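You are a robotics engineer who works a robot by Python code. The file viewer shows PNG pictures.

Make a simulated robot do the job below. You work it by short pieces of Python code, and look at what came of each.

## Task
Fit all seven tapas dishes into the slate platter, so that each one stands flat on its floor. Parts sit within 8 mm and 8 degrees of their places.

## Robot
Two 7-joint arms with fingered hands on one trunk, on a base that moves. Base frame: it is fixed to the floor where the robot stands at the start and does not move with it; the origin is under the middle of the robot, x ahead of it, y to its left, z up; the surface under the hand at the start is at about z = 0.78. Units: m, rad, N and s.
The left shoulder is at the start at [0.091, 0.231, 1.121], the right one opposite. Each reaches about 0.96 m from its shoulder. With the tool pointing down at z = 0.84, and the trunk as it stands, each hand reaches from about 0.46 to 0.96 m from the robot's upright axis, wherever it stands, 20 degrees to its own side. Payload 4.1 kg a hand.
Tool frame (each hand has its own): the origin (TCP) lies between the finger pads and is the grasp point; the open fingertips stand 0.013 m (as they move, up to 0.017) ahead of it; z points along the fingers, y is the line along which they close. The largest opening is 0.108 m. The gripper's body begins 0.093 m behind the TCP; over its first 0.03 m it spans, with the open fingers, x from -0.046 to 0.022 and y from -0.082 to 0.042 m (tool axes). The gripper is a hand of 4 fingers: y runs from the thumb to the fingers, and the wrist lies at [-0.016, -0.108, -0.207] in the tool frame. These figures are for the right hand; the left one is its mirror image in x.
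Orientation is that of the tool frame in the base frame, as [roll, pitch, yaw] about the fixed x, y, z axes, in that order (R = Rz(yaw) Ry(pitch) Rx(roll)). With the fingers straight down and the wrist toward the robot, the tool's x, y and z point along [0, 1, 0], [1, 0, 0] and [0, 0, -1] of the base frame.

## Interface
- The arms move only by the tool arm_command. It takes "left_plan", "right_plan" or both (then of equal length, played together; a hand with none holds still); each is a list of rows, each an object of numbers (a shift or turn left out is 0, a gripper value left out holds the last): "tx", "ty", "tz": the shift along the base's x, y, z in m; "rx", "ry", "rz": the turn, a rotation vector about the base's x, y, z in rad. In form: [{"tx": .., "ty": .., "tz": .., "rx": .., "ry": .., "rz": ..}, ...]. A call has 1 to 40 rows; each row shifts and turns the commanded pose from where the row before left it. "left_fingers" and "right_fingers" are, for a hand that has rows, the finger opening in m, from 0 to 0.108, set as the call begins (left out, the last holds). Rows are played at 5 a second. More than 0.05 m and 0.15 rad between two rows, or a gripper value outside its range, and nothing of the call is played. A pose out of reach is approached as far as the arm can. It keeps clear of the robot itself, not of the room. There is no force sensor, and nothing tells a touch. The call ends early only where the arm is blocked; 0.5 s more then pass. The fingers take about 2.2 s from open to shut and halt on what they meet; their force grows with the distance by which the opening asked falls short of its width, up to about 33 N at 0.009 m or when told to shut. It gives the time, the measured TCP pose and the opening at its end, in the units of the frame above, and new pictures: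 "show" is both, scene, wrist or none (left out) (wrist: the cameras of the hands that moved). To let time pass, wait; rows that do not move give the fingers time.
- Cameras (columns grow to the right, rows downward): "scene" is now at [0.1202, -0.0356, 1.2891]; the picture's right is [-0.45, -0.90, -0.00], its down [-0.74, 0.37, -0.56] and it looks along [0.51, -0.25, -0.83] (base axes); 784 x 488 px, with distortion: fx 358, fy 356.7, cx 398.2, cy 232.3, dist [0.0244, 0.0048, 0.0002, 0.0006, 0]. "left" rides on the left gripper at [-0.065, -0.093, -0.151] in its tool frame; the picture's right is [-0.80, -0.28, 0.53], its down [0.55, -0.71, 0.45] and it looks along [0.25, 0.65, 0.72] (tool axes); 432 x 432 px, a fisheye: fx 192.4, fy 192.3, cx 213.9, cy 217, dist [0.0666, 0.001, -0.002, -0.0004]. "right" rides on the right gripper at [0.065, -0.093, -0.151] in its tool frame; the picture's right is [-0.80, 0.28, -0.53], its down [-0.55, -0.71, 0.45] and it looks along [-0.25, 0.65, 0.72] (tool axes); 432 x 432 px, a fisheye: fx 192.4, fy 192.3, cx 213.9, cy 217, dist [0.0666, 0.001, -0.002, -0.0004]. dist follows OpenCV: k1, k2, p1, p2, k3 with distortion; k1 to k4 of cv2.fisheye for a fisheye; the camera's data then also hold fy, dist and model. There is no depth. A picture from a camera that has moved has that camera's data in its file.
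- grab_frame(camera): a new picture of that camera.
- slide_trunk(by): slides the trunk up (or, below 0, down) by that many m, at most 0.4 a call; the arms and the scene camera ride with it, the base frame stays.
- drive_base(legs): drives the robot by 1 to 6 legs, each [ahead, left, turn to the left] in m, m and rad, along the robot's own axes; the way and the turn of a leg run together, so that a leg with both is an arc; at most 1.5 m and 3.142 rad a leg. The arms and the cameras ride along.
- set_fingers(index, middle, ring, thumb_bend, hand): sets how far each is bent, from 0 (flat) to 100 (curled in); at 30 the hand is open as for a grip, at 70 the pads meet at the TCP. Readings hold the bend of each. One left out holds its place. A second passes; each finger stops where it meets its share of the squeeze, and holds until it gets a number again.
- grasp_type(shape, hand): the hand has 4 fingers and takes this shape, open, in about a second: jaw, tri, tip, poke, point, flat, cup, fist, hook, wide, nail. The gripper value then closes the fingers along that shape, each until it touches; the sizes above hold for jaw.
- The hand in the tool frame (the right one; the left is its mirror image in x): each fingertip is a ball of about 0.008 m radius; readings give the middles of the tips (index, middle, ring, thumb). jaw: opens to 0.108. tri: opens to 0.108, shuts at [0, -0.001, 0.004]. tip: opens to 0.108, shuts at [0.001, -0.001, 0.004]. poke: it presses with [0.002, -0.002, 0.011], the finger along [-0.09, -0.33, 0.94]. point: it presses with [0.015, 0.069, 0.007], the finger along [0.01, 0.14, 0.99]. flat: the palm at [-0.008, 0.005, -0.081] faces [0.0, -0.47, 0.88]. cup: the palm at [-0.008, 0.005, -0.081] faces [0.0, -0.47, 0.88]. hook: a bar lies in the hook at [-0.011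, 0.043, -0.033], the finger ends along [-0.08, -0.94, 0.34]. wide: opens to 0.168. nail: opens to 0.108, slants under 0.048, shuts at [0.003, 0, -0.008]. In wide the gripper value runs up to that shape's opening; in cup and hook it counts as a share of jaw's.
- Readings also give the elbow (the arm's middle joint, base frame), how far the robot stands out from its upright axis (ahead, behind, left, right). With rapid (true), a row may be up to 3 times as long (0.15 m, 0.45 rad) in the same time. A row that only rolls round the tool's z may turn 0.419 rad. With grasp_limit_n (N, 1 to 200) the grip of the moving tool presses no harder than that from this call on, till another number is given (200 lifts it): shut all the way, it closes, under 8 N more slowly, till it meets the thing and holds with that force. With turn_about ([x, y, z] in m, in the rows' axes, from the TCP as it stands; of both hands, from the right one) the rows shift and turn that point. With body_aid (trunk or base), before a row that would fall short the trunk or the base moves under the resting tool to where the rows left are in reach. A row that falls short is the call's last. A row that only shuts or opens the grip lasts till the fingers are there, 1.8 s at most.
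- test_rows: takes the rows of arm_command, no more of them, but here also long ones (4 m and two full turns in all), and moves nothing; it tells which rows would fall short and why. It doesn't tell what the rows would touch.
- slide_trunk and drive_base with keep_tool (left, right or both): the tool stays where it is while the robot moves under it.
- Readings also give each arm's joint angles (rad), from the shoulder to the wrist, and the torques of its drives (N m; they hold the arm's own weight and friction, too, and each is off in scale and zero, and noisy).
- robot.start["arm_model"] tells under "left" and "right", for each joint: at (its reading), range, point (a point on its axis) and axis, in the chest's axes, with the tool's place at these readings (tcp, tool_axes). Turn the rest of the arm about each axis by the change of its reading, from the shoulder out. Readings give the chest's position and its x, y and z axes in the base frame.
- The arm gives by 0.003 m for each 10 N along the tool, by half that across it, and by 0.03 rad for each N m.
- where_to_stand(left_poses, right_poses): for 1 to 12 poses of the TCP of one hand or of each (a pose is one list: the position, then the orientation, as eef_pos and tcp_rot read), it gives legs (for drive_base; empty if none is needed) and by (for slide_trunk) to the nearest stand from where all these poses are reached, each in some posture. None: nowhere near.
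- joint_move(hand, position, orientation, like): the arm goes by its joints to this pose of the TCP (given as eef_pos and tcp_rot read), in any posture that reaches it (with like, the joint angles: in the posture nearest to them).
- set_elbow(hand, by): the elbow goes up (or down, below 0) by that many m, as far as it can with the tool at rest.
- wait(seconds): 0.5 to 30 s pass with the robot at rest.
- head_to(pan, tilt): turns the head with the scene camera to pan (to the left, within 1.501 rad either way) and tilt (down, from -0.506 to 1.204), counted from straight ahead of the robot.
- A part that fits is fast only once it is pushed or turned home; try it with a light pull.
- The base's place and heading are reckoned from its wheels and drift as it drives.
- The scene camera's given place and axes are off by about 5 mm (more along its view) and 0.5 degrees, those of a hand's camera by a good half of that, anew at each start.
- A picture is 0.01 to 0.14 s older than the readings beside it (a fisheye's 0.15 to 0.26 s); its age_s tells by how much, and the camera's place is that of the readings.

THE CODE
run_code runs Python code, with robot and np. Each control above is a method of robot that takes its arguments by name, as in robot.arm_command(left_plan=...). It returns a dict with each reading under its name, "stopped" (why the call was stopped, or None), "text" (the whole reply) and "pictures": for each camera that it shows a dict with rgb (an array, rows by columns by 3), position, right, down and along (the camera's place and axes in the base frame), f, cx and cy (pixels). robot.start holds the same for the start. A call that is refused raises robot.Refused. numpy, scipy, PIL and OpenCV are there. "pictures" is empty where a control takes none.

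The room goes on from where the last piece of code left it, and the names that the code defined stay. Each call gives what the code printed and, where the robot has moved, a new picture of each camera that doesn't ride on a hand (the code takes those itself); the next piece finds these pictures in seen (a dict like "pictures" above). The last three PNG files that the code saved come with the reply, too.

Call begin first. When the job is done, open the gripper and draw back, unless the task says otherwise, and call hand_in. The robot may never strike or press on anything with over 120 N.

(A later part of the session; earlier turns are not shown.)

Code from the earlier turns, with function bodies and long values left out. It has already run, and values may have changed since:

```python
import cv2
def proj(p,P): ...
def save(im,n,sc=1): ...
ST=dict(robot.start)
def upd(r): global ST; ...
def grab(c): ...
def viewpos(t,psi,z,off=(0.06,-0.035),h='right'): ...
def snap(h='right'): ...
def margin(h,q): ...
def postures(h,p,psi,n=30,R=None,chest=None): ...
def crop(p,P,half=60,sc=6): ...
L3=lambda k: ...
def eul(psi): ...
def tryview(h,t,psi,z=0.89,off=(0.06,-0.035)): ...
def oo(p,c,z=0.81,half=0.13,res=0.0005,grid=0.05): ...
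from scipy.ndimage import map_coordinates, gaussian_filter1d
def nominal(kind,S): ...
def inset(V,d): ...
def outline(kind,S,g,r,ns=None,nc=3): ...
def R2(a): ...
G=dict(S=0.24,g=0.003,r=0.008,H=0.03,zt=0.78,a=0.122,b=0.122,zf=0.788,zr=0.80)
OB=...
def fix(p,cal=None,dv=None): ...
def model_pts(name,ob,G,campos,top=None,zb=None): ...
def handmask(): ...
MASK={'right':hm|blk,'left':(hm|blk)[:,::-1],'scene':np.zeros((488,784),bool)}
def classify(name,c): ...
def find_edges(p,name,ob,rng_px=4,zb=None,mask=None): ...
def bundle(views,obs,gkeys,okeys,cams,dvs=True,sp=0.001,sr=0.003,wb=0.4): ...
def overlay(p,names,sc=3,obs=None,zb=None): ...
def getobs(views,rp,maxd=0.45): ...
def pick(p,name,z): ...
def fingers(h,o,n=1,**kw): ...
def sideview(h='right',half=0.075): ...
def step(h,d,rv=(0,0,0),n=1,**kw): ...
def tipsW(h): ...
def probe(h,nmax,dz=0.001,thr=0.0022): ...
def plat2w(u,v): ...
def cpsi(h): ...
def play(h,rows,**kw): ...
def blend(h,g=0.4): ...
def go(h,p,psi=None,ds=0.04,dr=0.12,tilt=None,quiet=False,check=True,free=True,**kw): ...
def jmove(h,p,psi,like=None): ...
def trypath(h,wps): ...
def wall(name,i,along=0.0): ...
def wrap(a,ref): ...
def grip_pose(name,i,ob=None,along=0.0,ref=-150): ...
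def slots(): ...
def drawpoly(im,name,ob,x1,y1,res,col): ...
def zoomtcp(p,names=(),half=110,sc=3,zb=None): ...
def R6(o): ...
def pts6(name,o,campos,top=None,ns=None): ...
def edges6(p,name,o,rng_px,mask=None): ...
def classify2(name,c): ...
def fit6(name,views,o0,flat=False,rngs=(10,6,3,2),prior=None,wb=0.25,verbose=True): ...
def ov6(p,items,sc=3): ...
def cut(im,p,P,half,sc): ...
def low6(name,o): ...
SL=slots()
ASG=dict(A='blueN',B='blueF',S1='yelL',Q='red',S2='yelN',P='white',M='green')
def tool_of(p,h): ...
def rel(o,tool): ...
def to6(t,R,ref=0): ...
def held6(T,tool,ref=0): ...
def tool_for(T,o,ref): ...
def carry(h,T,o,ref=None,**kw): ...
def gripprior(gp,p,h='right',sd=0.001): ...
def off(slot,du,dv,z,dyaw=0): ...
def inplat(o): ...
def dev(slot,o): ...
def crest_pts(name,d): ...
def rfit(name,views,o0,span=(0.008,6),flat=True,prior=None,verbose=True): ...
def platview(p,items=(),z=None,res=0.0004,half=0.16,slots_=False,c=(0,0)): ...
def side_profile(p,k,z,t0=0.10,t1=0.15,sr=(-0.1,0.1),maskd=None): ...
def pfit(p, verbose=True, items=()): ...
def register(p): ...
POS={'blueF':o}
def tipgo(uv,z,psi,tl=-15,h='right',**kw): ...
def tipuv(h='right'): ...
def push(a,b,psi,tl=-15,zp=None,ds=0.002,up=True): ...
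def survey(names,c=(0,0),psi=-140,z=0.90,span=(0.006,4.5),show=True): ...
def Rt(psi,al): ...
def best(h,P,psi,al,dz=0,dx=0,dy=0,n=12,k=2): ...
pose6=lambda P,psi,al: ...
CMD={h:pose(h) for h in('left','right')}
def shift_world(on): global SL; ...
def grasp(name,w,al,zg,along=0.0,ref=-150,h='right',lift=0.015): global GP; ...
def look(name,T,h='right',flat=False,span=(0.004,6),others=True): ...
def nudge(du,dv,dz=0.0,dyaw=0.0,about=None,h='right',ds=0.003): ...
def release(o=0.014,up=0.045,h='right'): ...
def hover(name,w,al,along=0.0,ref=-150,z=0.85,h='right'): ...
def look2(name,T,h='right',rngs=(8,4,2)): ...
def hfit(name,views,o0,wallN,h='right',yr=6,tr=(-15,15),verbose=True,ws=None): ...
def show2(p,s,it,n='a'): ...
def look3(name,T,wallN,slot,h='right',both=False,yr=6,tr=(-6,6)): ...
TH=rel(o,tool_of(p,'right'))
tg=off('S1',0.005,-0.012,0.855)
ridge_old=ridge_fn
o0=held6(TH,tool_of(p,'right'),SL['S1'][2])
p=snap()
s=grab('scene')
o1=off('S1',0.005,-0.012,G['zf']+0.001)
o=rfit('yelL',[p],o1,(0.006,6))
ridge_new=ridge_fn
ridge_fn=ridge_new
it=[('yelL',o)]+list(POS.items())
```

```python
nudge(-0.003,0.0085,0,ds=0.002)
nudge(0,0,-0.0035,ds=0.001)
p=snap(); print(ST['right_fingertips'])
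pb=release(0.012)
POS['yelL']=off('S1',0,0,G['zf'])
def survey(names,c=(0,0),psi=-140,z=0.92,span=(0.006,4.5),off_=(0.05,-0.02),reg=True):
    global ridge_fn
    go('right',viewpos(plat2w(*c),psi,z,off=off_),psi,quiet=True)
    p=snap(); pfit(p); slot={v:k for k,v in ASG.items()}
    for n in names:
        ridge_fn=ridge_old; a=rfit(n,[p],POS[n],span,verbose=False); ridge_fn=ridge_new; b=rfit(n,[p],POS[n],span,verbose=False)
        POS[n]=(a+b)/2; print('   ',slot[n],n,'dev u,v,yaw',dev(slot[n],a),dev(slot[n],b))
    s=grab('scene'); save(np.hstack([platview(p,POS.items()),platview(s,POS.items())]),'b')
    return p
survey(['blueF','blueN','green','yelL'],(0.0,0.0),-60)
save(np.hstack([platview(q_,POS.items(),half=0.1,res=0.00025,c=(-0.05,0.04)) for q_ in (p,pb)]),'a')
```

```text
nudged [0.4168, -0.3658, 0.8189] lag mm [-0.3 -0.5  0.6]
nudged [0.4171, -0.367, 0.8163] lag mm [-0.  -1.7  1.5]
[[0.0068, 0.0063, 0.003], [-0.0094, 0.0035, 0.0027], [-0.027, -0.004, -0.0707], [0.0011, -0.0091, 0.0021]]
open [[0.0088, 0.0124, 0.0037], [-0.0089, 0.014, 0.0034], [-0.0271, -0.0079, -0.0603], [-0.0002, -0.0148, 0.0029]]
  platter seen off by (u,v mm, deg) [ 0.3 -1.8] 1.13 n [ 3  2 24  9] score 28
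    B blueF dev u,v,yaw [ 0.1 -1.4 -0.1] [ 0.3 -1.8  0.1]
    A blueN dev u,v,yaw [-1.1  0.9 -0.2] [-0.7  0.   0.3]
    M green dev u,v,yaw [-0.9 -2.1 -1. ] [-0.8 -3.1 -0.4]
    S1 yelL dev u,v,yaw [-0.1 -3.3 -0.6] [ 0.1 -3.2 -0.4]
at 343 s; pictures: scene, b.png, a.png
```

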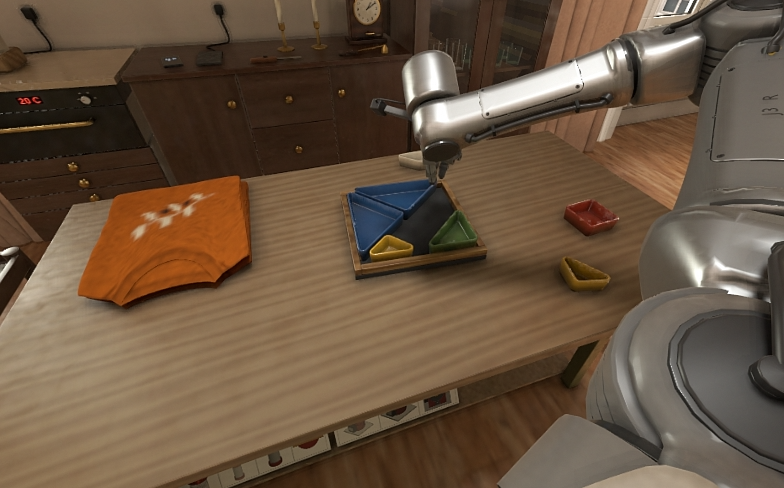

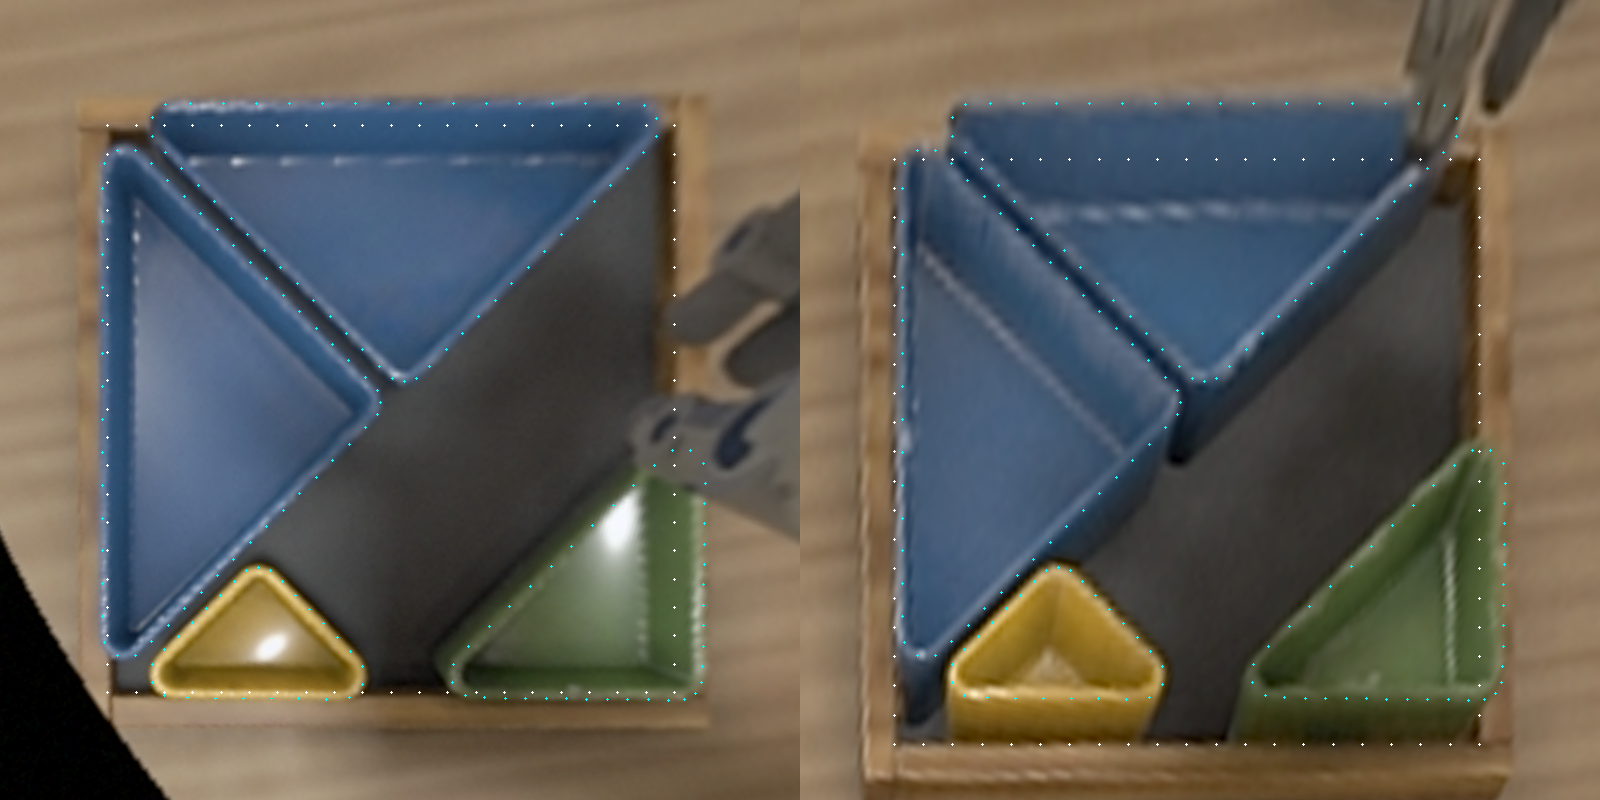

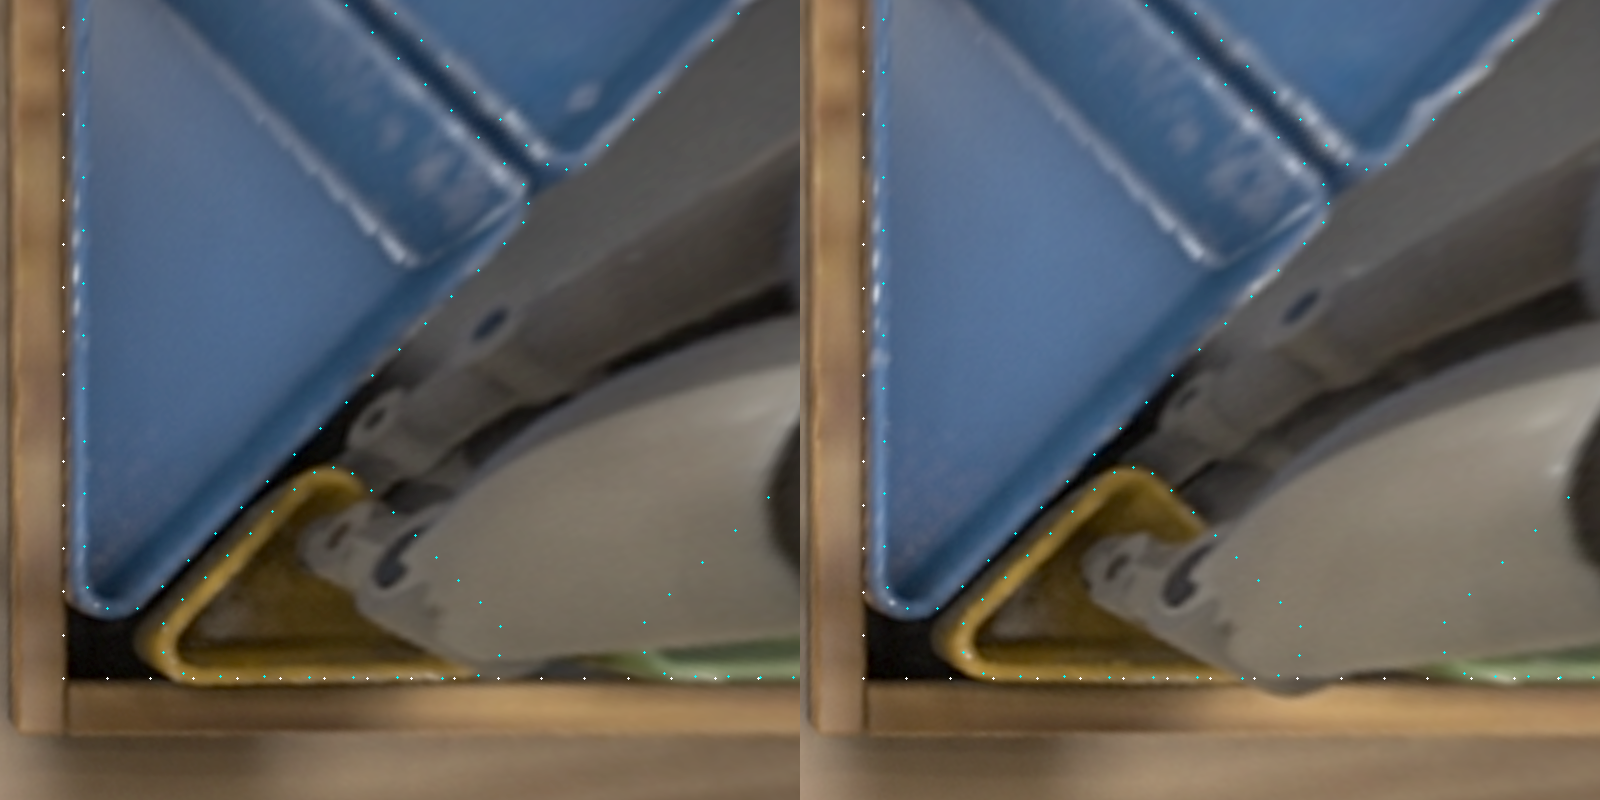

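```python
fingers('right',0.02)
xy,ps=grip_pose('red',3); xy2,ps2=grip_pose('red',3,SL['Q']); print(xy,ps,xy2,ps2,ST['right_joint angles'])
trypath('right',[([*xy,0.9],ps),([*xy,0.8],ps),([*xy,0.88],ps),([*xy2,0.88],ps2),([*xy2,0.815],ps2)])
def hover(name,w,al,along=0.0,ref=-150,z=0.85,h='right'):
    global ridge_fn
    xy,ps=grip_pose(name,w,along=along,ref=ref); tl=(np.radians(al),0,0)
    go(h,[*xy,z],ps,tilt=tl); p=snap(h)
    o0=np.array([*OB[name][:3],G['zt'],0,0])
    ridge_fn=ridge_old; a=rfit(name,[p],o0,(0.004,3)); ridge_fn=ridge_new; b=rfit(name,[p],o0,(0.004,3)); o=(a+b)/2
    print('  was',np.round(OB[name],4),'elbow',ST[h+'_elbow']); OB[name]=o[:3].copy()
    save(ov6(p,[(name,o)],2),'a'); return p
```

```text
[ 0.2355126  -0.82209764] -103.98664242766078 [ 0.43059364 -0.44626076] -68.05415641840823 [1.566, 1.571, -1.728, 2.152, 1.065, -1.463, 2.037]
[5, 6, 7, 12, 13] every row is in reach
at 343 s; pictures: scene
```

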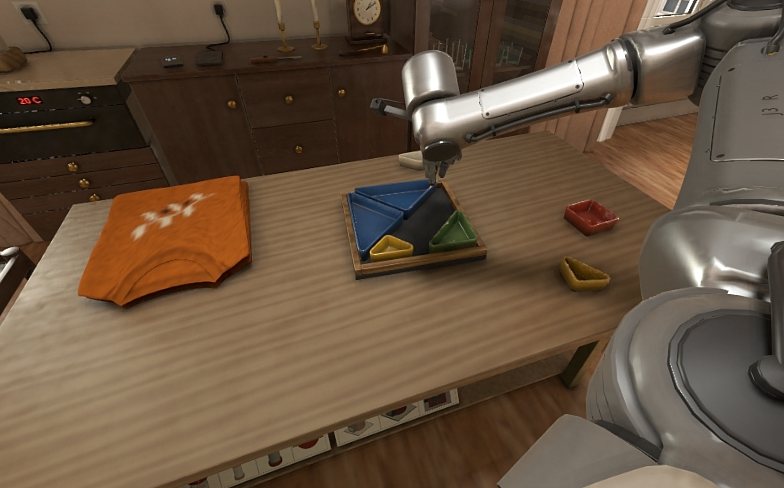

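```python
go('right',[0.45,-0.58,1.05],-60)
jmove('right',[0.45,-0.58,1.05],-60,like=[1.7,1.6,-1.7,1.5,-1.7,1.3,-1.5])
trypath('right',[([*xy,0.9],ps),([*xy,0.8],ps),([*xy,0.88],ps),([*xy2,0.88],ps2),([*xy2,0.815],ps2)])
go('right',[*xy,0.92],ps)
upd(robot.head_to(pan=-0.8,tilt=0.66))
p=hover('red',3,7)
```

```text
right at [0.4515, -0.5786, 1.0491] psi -60.1 err mm [-1.5 -1.4  0.9] deg [-0.1 -0.1  0.1] q [ 1.72  1.67 -1.65  1.87  1.24 -1.49  1.6 ]
right jm [0.4497, -0.5795, 1.0488] -60.0 [ 1.81  1.65 -1.65  1.47 -1.84  1.45 -1.92] [0.0567, -0.5745, 1.2476]
[4, 5, 6, 11, 12] every row is in reach
right at [0.2351, -0.8242, 0.9233] psi -104.1 err mm [ 0.4  2.1 -3.3] deg [0.4 0.4 0.1] q [ 1.48  1.96 -1.78  1.32 -1.86  1.31 -1.6 ]
right at [0.2345, -0.8234, 0.8486] psi -104.1 err mm [1.  1.3 1.4] deg [-0.   0.   0.1] q [ 1.34  1.89 -1.88  1.22 -1.63  1.1  -1.64]
red ridge [0.2464, -0.7854, -13.969, 0.7815, 0.0, 0.0] score 0.371
red ridge [0.2466, -0.7855, -13.8594, 0.7815, 0.0, 0.0] score 0.503
  was [  0.2447  -0.7851 -13.9866] elbow [-0.0353, -0.6052, 1.2044]
at 356 s; pictures: scene, a.png
```

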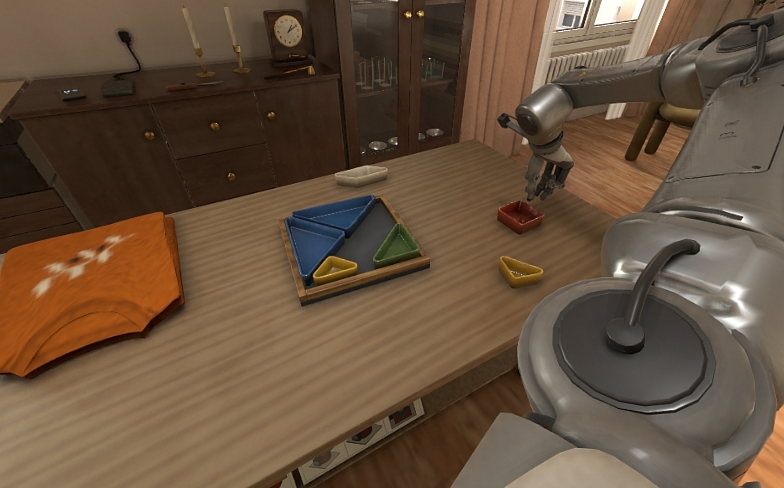

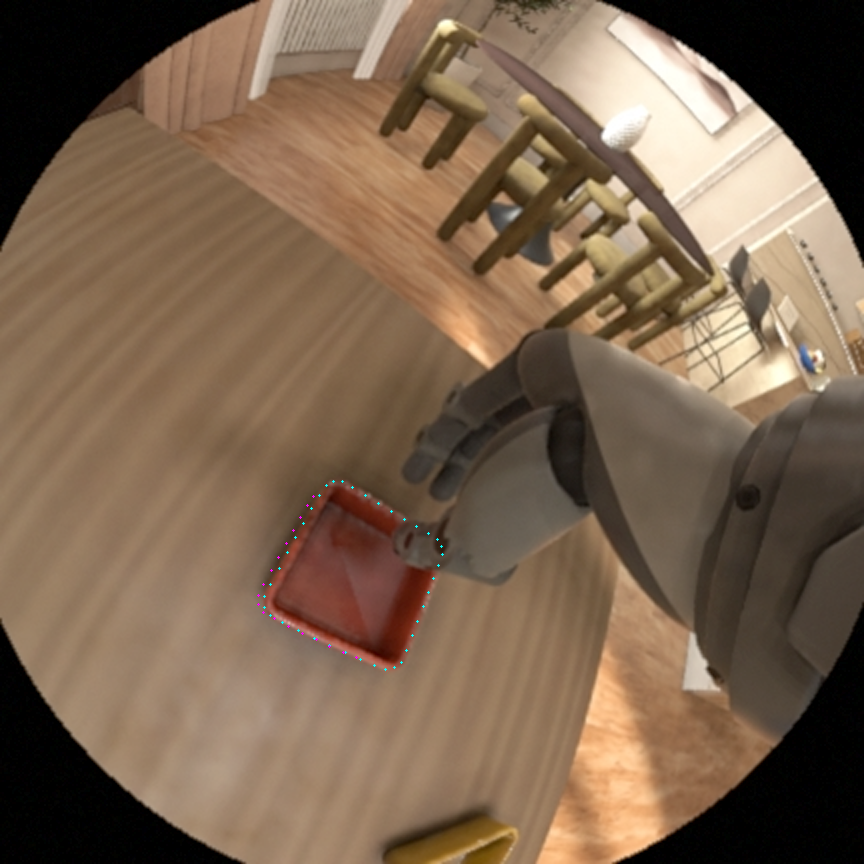

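```python
TH=grasp('red',3,7,0.8025)
p=snap(); s=grab('scene'); o0=held6(TH,tool_of(p,'right'))
o=hfit('red',[p],o0,-90,yr=8,tr=(-9,9)); o=hfit('red',[p,s],o0,-90,yr=8,tr=(-9,9)); show2(p,s,[('red',o)])
```

```text
right at [0.237, -0.8227, 0.8258] psi -104.1 err mm [0.3 0.3 0.2] deg [0.  0.1 0.2] q [ 1.29  1.86 -1.9   1.21 -1.61  1.05 -1.61]
right at [0.2372, -0.8207, 0.8046] psi -104.1 err mm [ 0.1 -1.7 -2.1] deg [0.1 0.1 0.2] q [ 1.25  1.82 -1.92  1.2  -1.6   0.99 -1.59]
[[0.0091, 0.0048, 0.0046], [-0.0091, 0.0044, 0.0046], [-0.027, -0.006, -0.0699], [0.001, -0.0102, 0.0028]] [0.2376, -0.8211, 0.8042]
red held [0.2436, -0.7848, -12.8964, 0.7917, -5.9374, 5.632] x(yaw,tilt+=far side up,roll,n,t,z) [ 1.  -7.1 -4.3 -3.4 -1.4 -0. ] score 0.530 low/high [0.7843 0.799 ]
red held [0.2474, -0.7822, -13.9237, 0.7956, 0.4743, 0.4005] x(yaw,tilt+=far side up,roll,n,t,z) [-0.   0.4 -0.7 -3.9 -0.5 -0.8] score 0.440 low/high [0.795  0.7962]
at 362 s; pictures: scene, a.png
```

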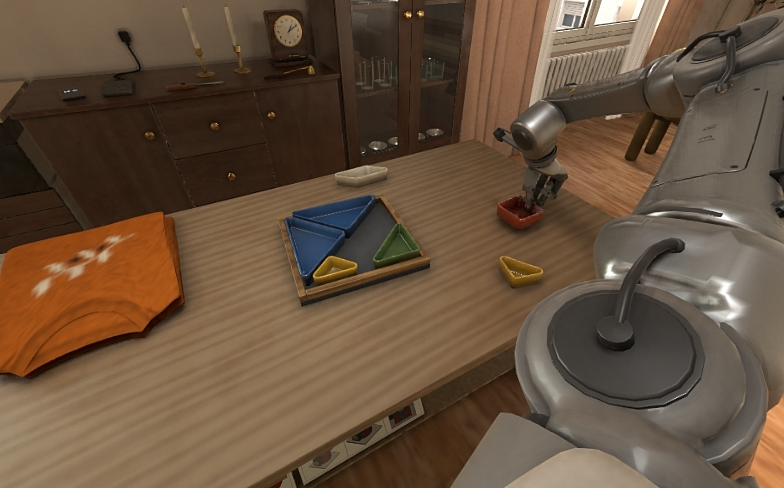

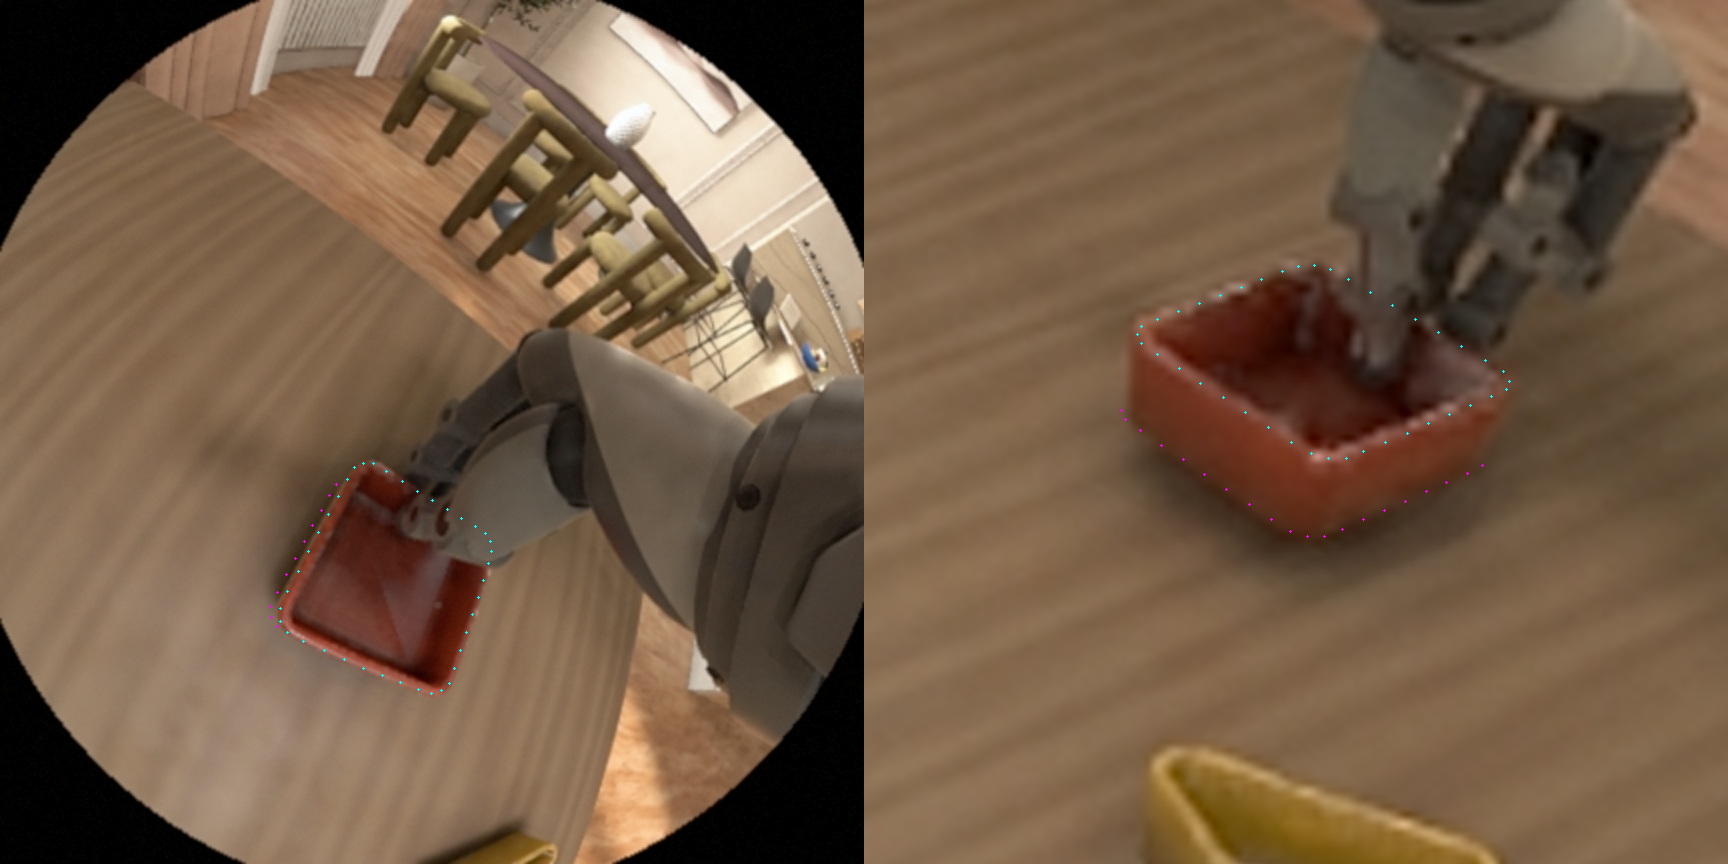

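```python
TH=rel(o,tool_of(p,'right'))
carry('right',TH,[*o[:3],0.855,0,0],ds=0.008)
upd(robot.head_to(pan=-0.62,tilt=0.7))
tg=off('Q',0.006,-0.008,0.855)
carry('right',TH,tg,ds=0.015,dr=0.06)
tg[3]=0.831; carry('right',TH,tg,ds=0.006)
def look3(name,T,wallN,slot,h='right',yr=4,tr=(-6,6),c=None):
    global ridge_fn
    p=snap(h); s=grab('scene'); tool=tool_of(p,h); o0=held6(T,tool,SL[slot][2])
    ridge_fn=ridge_old; a=hfit(name,[p,s],o0,wallN,yr=yr,tr=tr); ridge_fn=ridge_new; b=hfit(name,[p,s],o0,wallN,yr=yr,tr=tr); o=(a+b)/2
    print('  dev',dev(slot,a),dev(slot,b),'pred',dev(slot,o0),'tips',ST[h+'_fingertips'])
    sl={v:k for k,v in ASG.items()}; ridge_fn=ridge_old
    print('  others here:',{k:dev(sl[k],rfit(k,[p],v,(0.002,0),verbose=False)).tolist() for k,v in POS.items() if k!=name}); ridge_fn=ridge_new
    it=[(name,o)]+[(k,v) for k,v in POS.items() if k!=name]; show2(p,s,it[:1])
    c=inplat(o) if c is None else c
    save(np.hstack([platview(q_,it,half=0.11,res=0.000275,c=c) for q_ in(p,s)]),'b')
    return o,rel(o,tool),p,s
o,TH2,p,s=look3('red',TH,-90,'Q')
```

```text
right at [0.2393, -0.822, 0.8772] psi -103.8 err mm [-1.6 -0.3  0.5] deg [ 0.  -0.1 -0.1] q [ 1.34  1.91 -1.8   1.23 -1.67  1.17 -1.66]
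right at [0.4359, -0.4569, 0.877] psi -67.6 err mm [-1.4 -1.9  0.7] deg [-0.1  0.2 -0.4] q [ 1.54  1.48 -1.65  1.72 -1.87  1.4  -1.34]
right at [0.434, -0.4595, 0.8532] psi -68.1 err mm [0.5 0.7 0.5] deg [-0.1  0.1  0.1] q [ 1.5   1.46 -1.66  1.72 -1.9   1.37 -1.3 ]
red held [0.416, -0.4194, 25.1085, 0.8306, -1.7649, -0.0976] x(yaw,tilt+=far side up,roll,n,t,z) [ 3.3 -1.7 -0.7 -3.3  0.8  0.9] score 0.292 low/high [0.8291 0.8322]
red held [0.416, -0.4197, 23.9844, 0.8318, -0.1005, 0.6569] x(yaw,tilt+=far side up,roll,n,t,z) [ 2.2  0.1 -0.8 -2.4 -0.   0.9] score 0.473 low/high [0.8312 0.8324]
  dev [ 3.  -8.   3.2] [ 3.1 -8.2  2. ] pred [ 6.  -8.7 -0.1] tips [[0.0093, 0.0056, 0.0041], [-0.0088, 0.0042, 0.0038], [-0.0278, -0.0036, -0.0713], [0.0004, -0.0092, 0.0031]]
  others here: {'blueF': [0.2, 0.4, -0.2], 'blueN': [-0.6, 3.4, -0.2], 'green': [-2.4, -2.8, 0.4], 'yelL': [-1.0, -0.9, -0.6]}
at 374 s; pictures: scene, a.png, b.png
```

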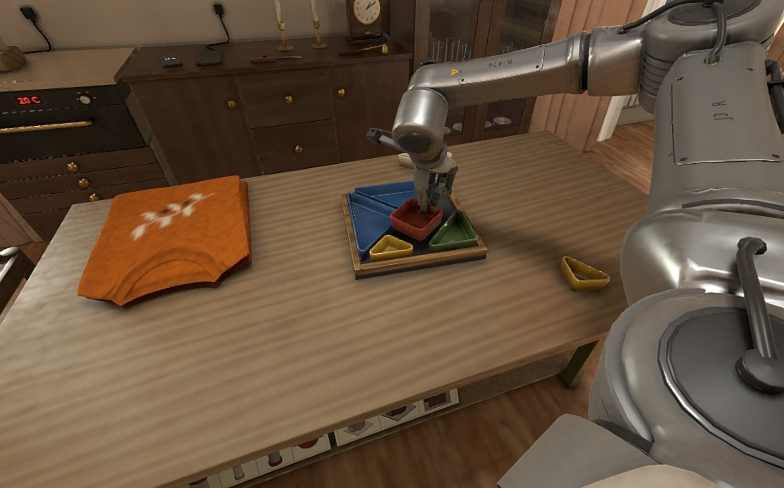

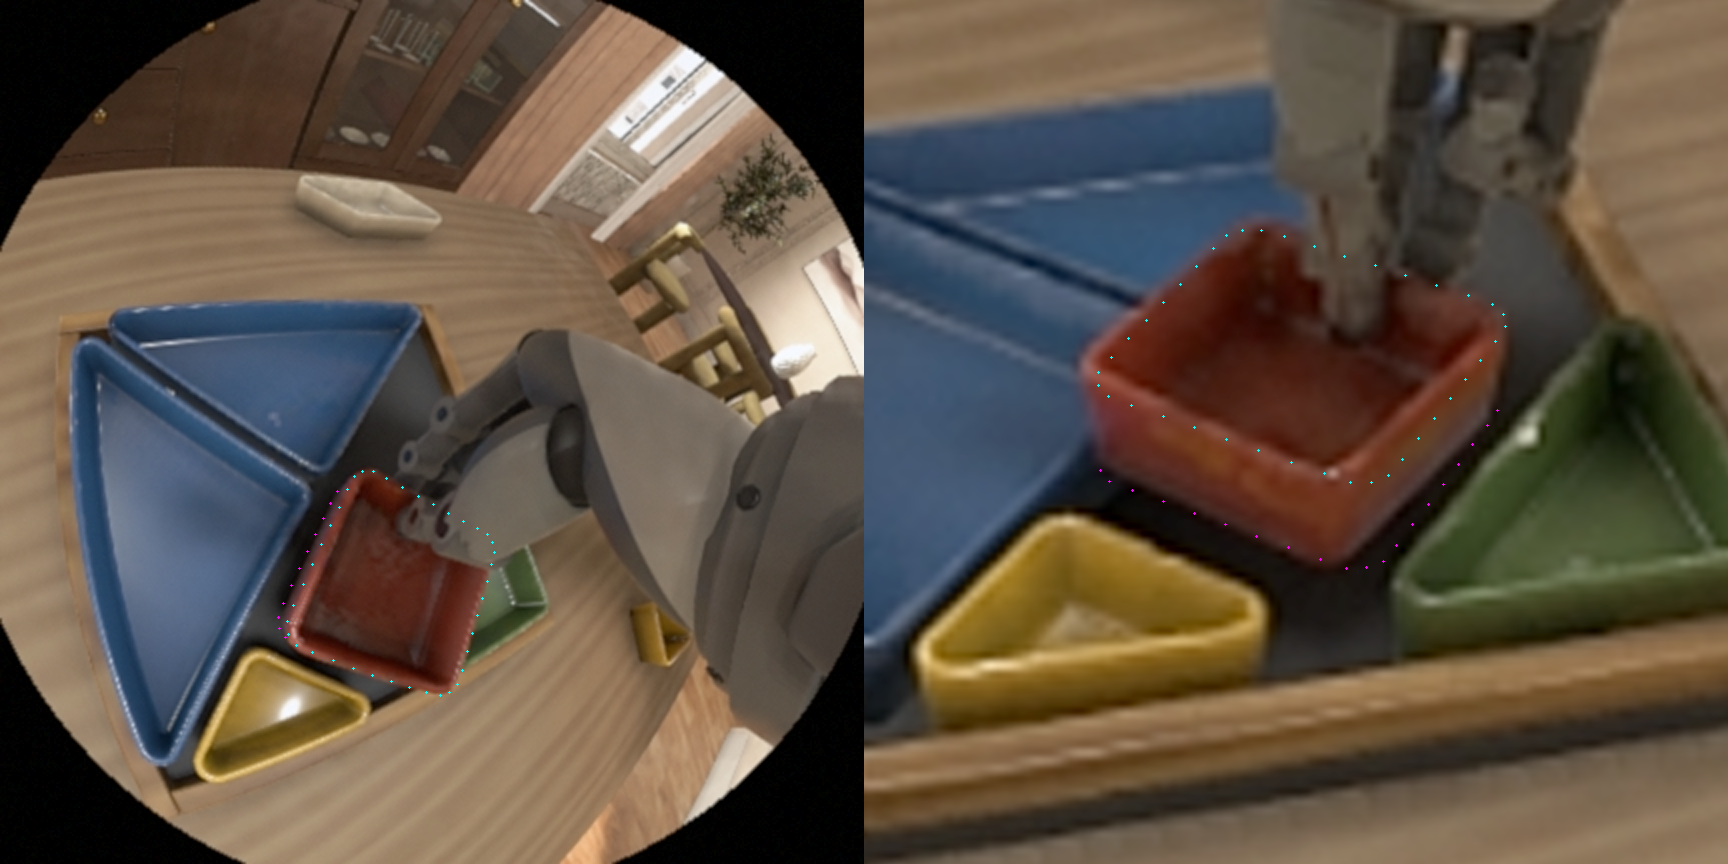

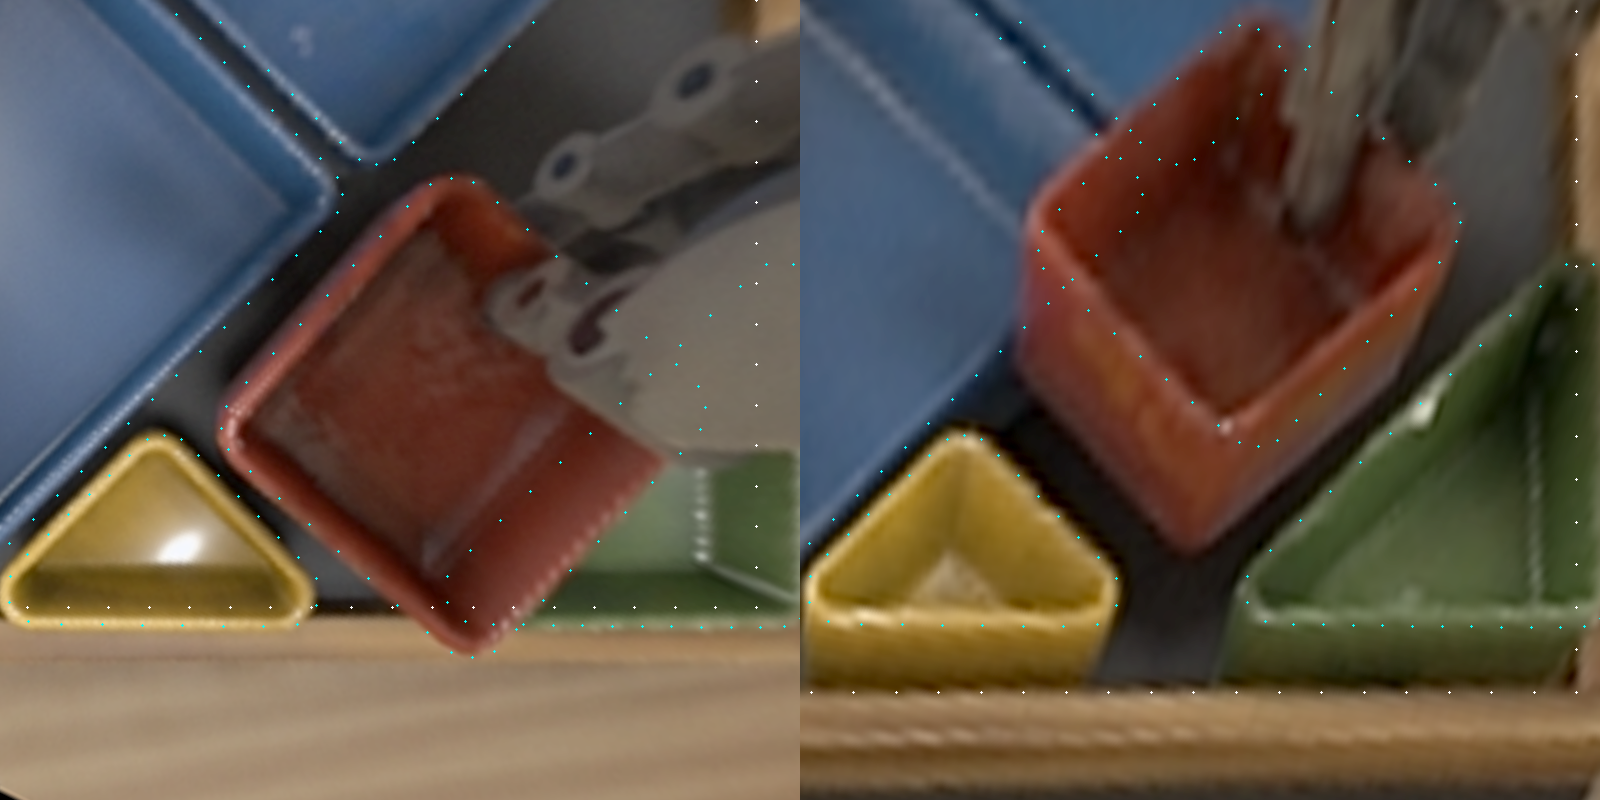

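```python
TH=TH2
nudge(0.0025,0.002,0,-2.5,o)
nudge(0,0,-0.016,ds=0.003)
o,TH2,p,s=look3('red',TH,-90,'Q')
```

```text
nudged [0.4362, -0.4597, 0.8538] lag mm [ 0.6 -0.7  0.3]
nudged [0.436, -0.4587, 0.8382] lag mm [0.4 0.3 0.7]
red held [0.4224, -0.4201, 17.6926, 0.8152, -4.3236, 2.9378] x(yaw,tilt+=far side up,roll,n,t,z) [-4.4 -2.  -3.4  1.9  0.3  0.7] score 0.329 low/high [0.8103 0.82  ]
red held [0.4223, -0.4194, 18.2065, 0.8142, -2.1061, 1.6746] x(yaw,tilt+=far side up,roll,n,t,z) [-3.9 -0.4 -1.5  1.9  0.  -1.3] score 0.517 low/high [0.8118 0.8167]
  dev [ 9.1 -6.1 -4.3] [ 8.7 -5.5 -3.7] pred [ 5.8 -5.5  0.2] tips [[0.0099, 0.0036, 0.0042], [-0.0098, 0.0049, 0.0043], [-0.0278, -0.0036, -0.0713], [0.0007, -0.0101, 0.0031]]
  others here: {'blueF': [1.1, -0.0, -0.2], 'blueN': [1.0, 3.0, -0.1], 'green': [-0.8, -0.6, 0.7], 'yelL': [1.2, -1.4, -0.8]}
at 377 s; pictures: scene, a.png, b.png
```

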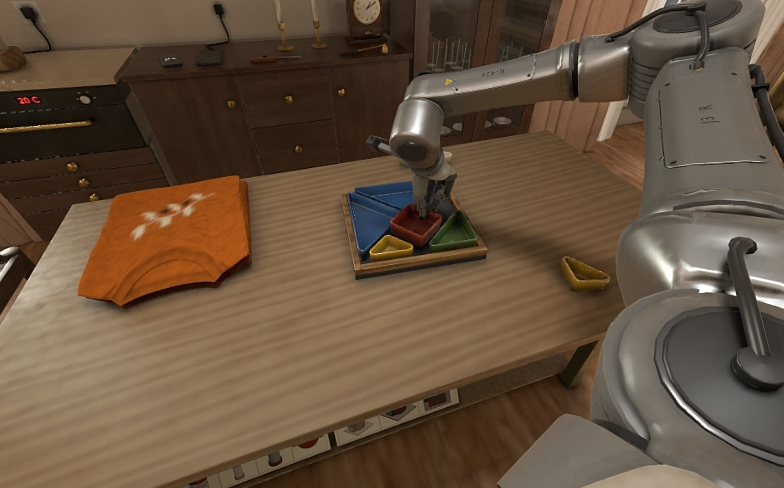

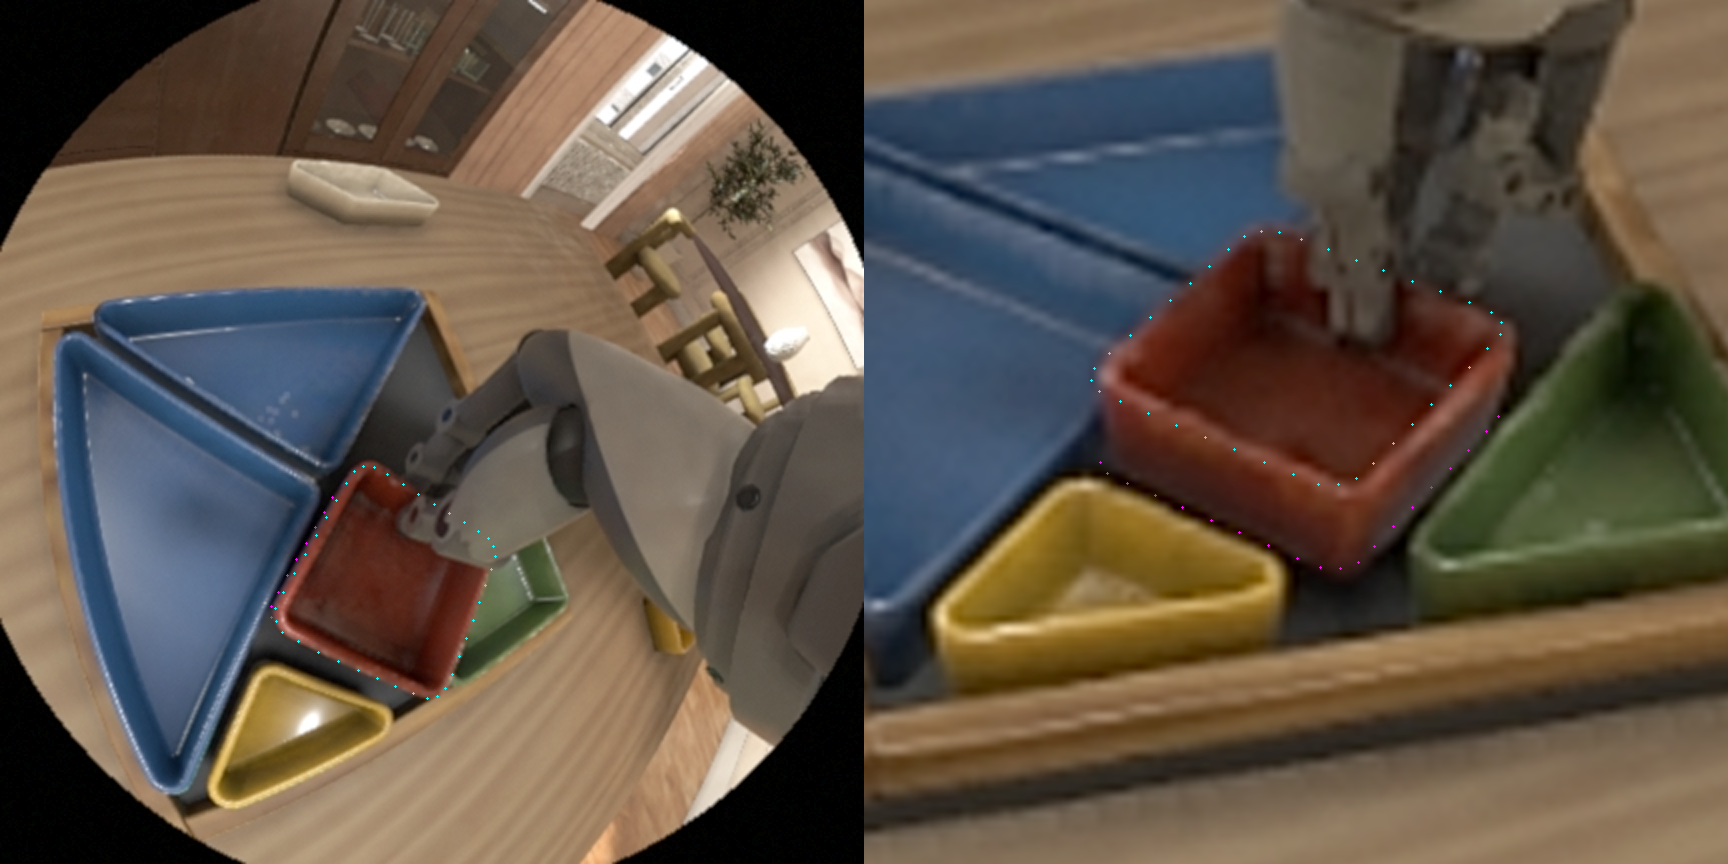

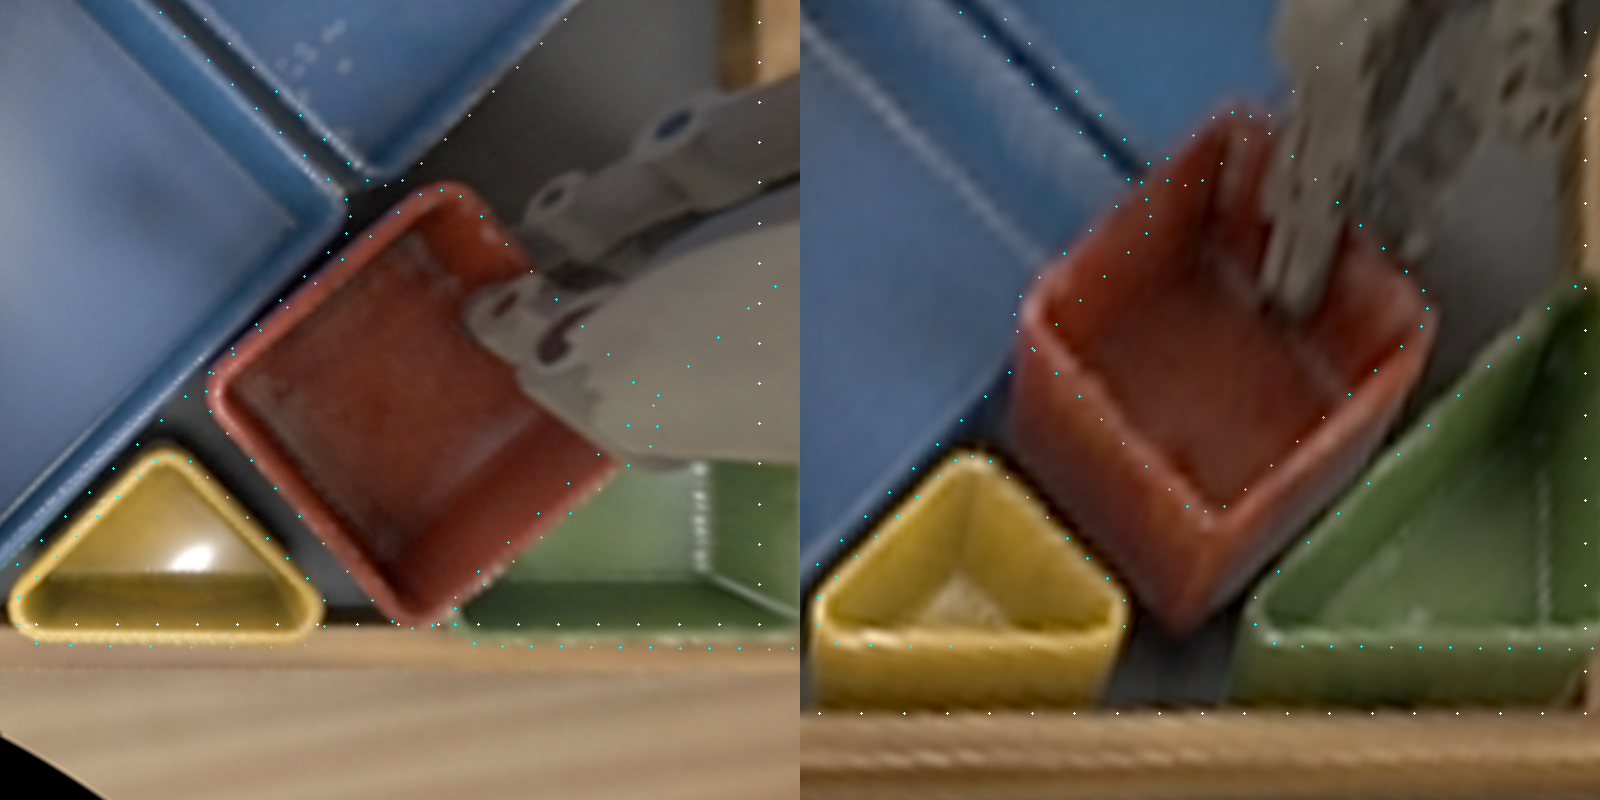

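```python
nudge(0,0,0,2.0)
nudge(0,0,0.8188-CMD['right'][0][2],ds=0.003)
p0=snap()
nudge(-0.0085,0.0085,0,ds=0.002)
p=snap(); s=grab('scene'); print(ST['right_fingertips'])
def both(name,p,o,span=(0.006,6)):
    global ridge_fn
    ridge_fn=ridge_old; a=rfit(name,[p],o,span,verbose=False); ridge_fn=ridge_new; b=rfit(name,[p],o,span,verbose=False); sl={v:k for k,v in ASG.items()}[name]
    print('   ',sl,name,dev(sl,a),dev(sl,b)); return (a+b)/2
POS['red']=both('red',p,off('Q',-0.001,0.002,G['zf']+0.001))
for k in ('blueN','green','yelL'): both(k,p,POS[k],(0.004,3))
save(np.hstack([platview(q_,POS.items(),half=0.11,res=0.000275,c=(-0.04,0.01)) for q_ in(p0,p)]),'b')
```

```text
nudged [0.4358, -0.4592, 0.838] lag mm [ 0.2 -0.2  0.5]
nudged [0.4364, -0.4589, 0.8191] lag mm [0.8 0.1 0.3]
nudged [0.431, -0.449, 0.8187] lag mm [-0.1 -1.2 -0.1]
[[0.0089, 0.0053, 0.0042], [-0.0099, 0.0037, 0.0037], [-0.0278, -0.0036, -0.0713], [0.0007, -0.0101, 0.0031]]
    Q red [-2.5  2.  -1.9] [-1.9  2.6 -2.1]
    A blueN [-2.   2.5 -0.2] [-1.5  1.   0.6]
    M green [-3.2 -1.7 -0.4] [-2.9 -3.3 -0.9]
    S1 yelL [-2.5 -1.2 -1.7] [-0.3 -1.2 -1.5]
at 383 s; pictures: scene, b.png
```

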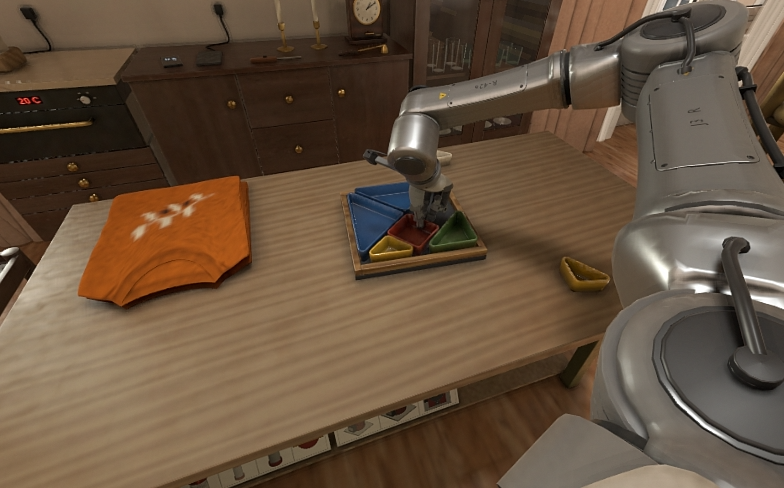

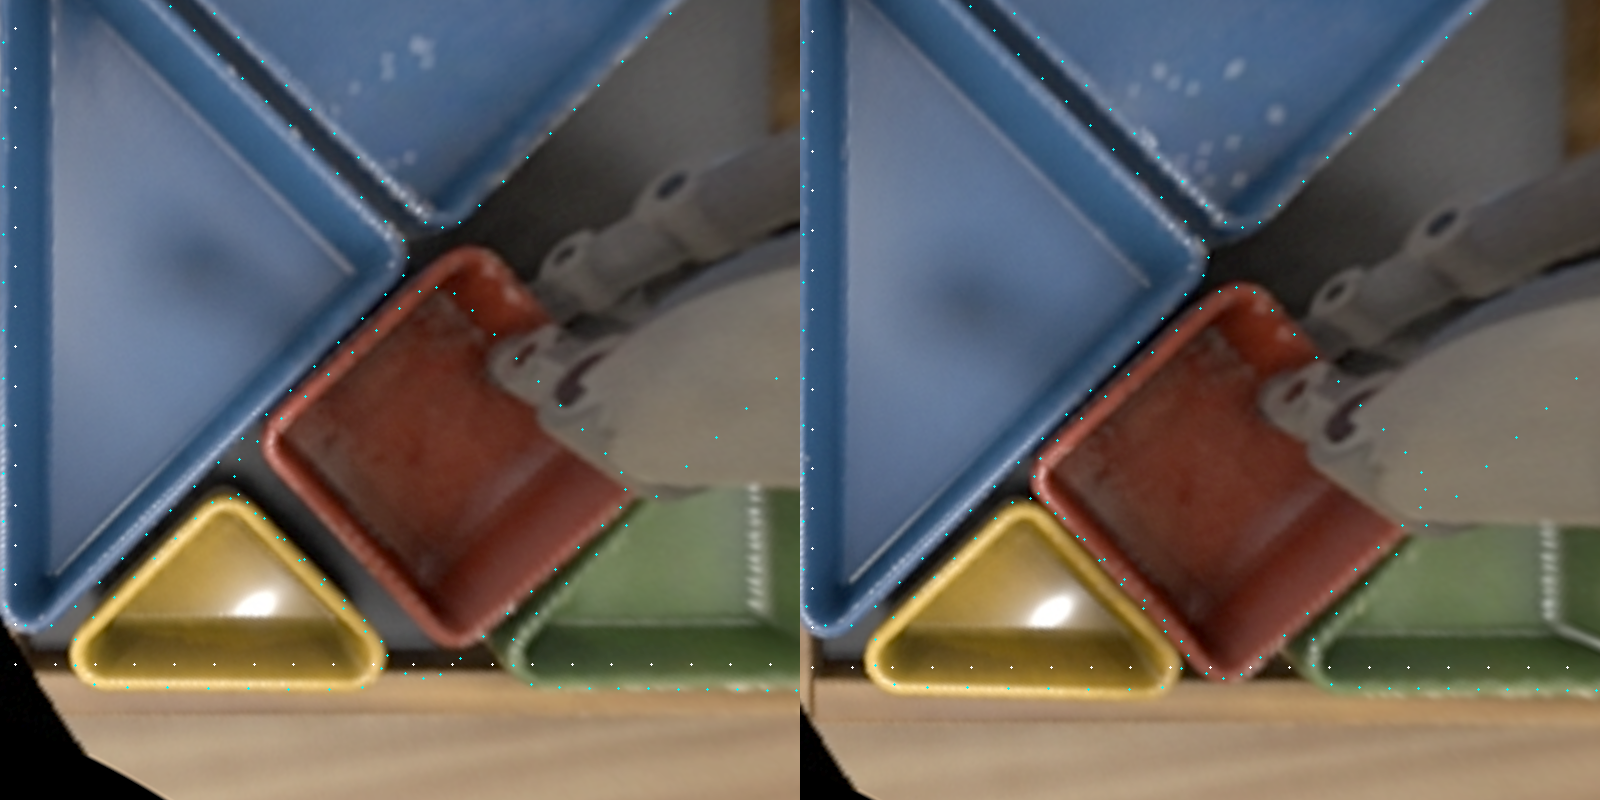

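```python
nudge(-0.0012,0.0004,-0.0025,ds=0.001)
pb=release(0.013)
survey(['blueF','blueN','green','yelL','red'],(0.0,0.0),-80,span=(0.004,3))
```

```text
nudged [0.4296, -0.4465, 0.8157] lag mm [-0.6  0.5 -0.6]
open [[0.0103, 0.0135, 0.004], [-0.009, 0.0147, 0.004], [-0.0268, -0.0082, -0.0601], [-0.0002, -0.014, 0.003]]
  platter seen off by (u,v mm, deg) [-1.7 -0.8] 0.7 n [ 3  3 27 18] score 39
    B blueF dev u,v,yaw [ 0.  -1.2  0.2] [ 0.2 -1.3  0. ]
    A blueN dev u,v,yaw [-0.6  1.5 -0.1] [-0.6  1.2 -0.2]
    M green dev u,v,yaw [-0.7 -0.8  0.6] [-0.9 -1.9 -0.6]
    S1 yelL dev u,v,yaw [-3.7 -0.2  0.2] [-3.5 -0.6  0.7]
    Q red dev u,v,yaw [-4.3  1.   1.8] [-4.4  0.5  1.5]
at 390 s; pictures: scene, b.png
```

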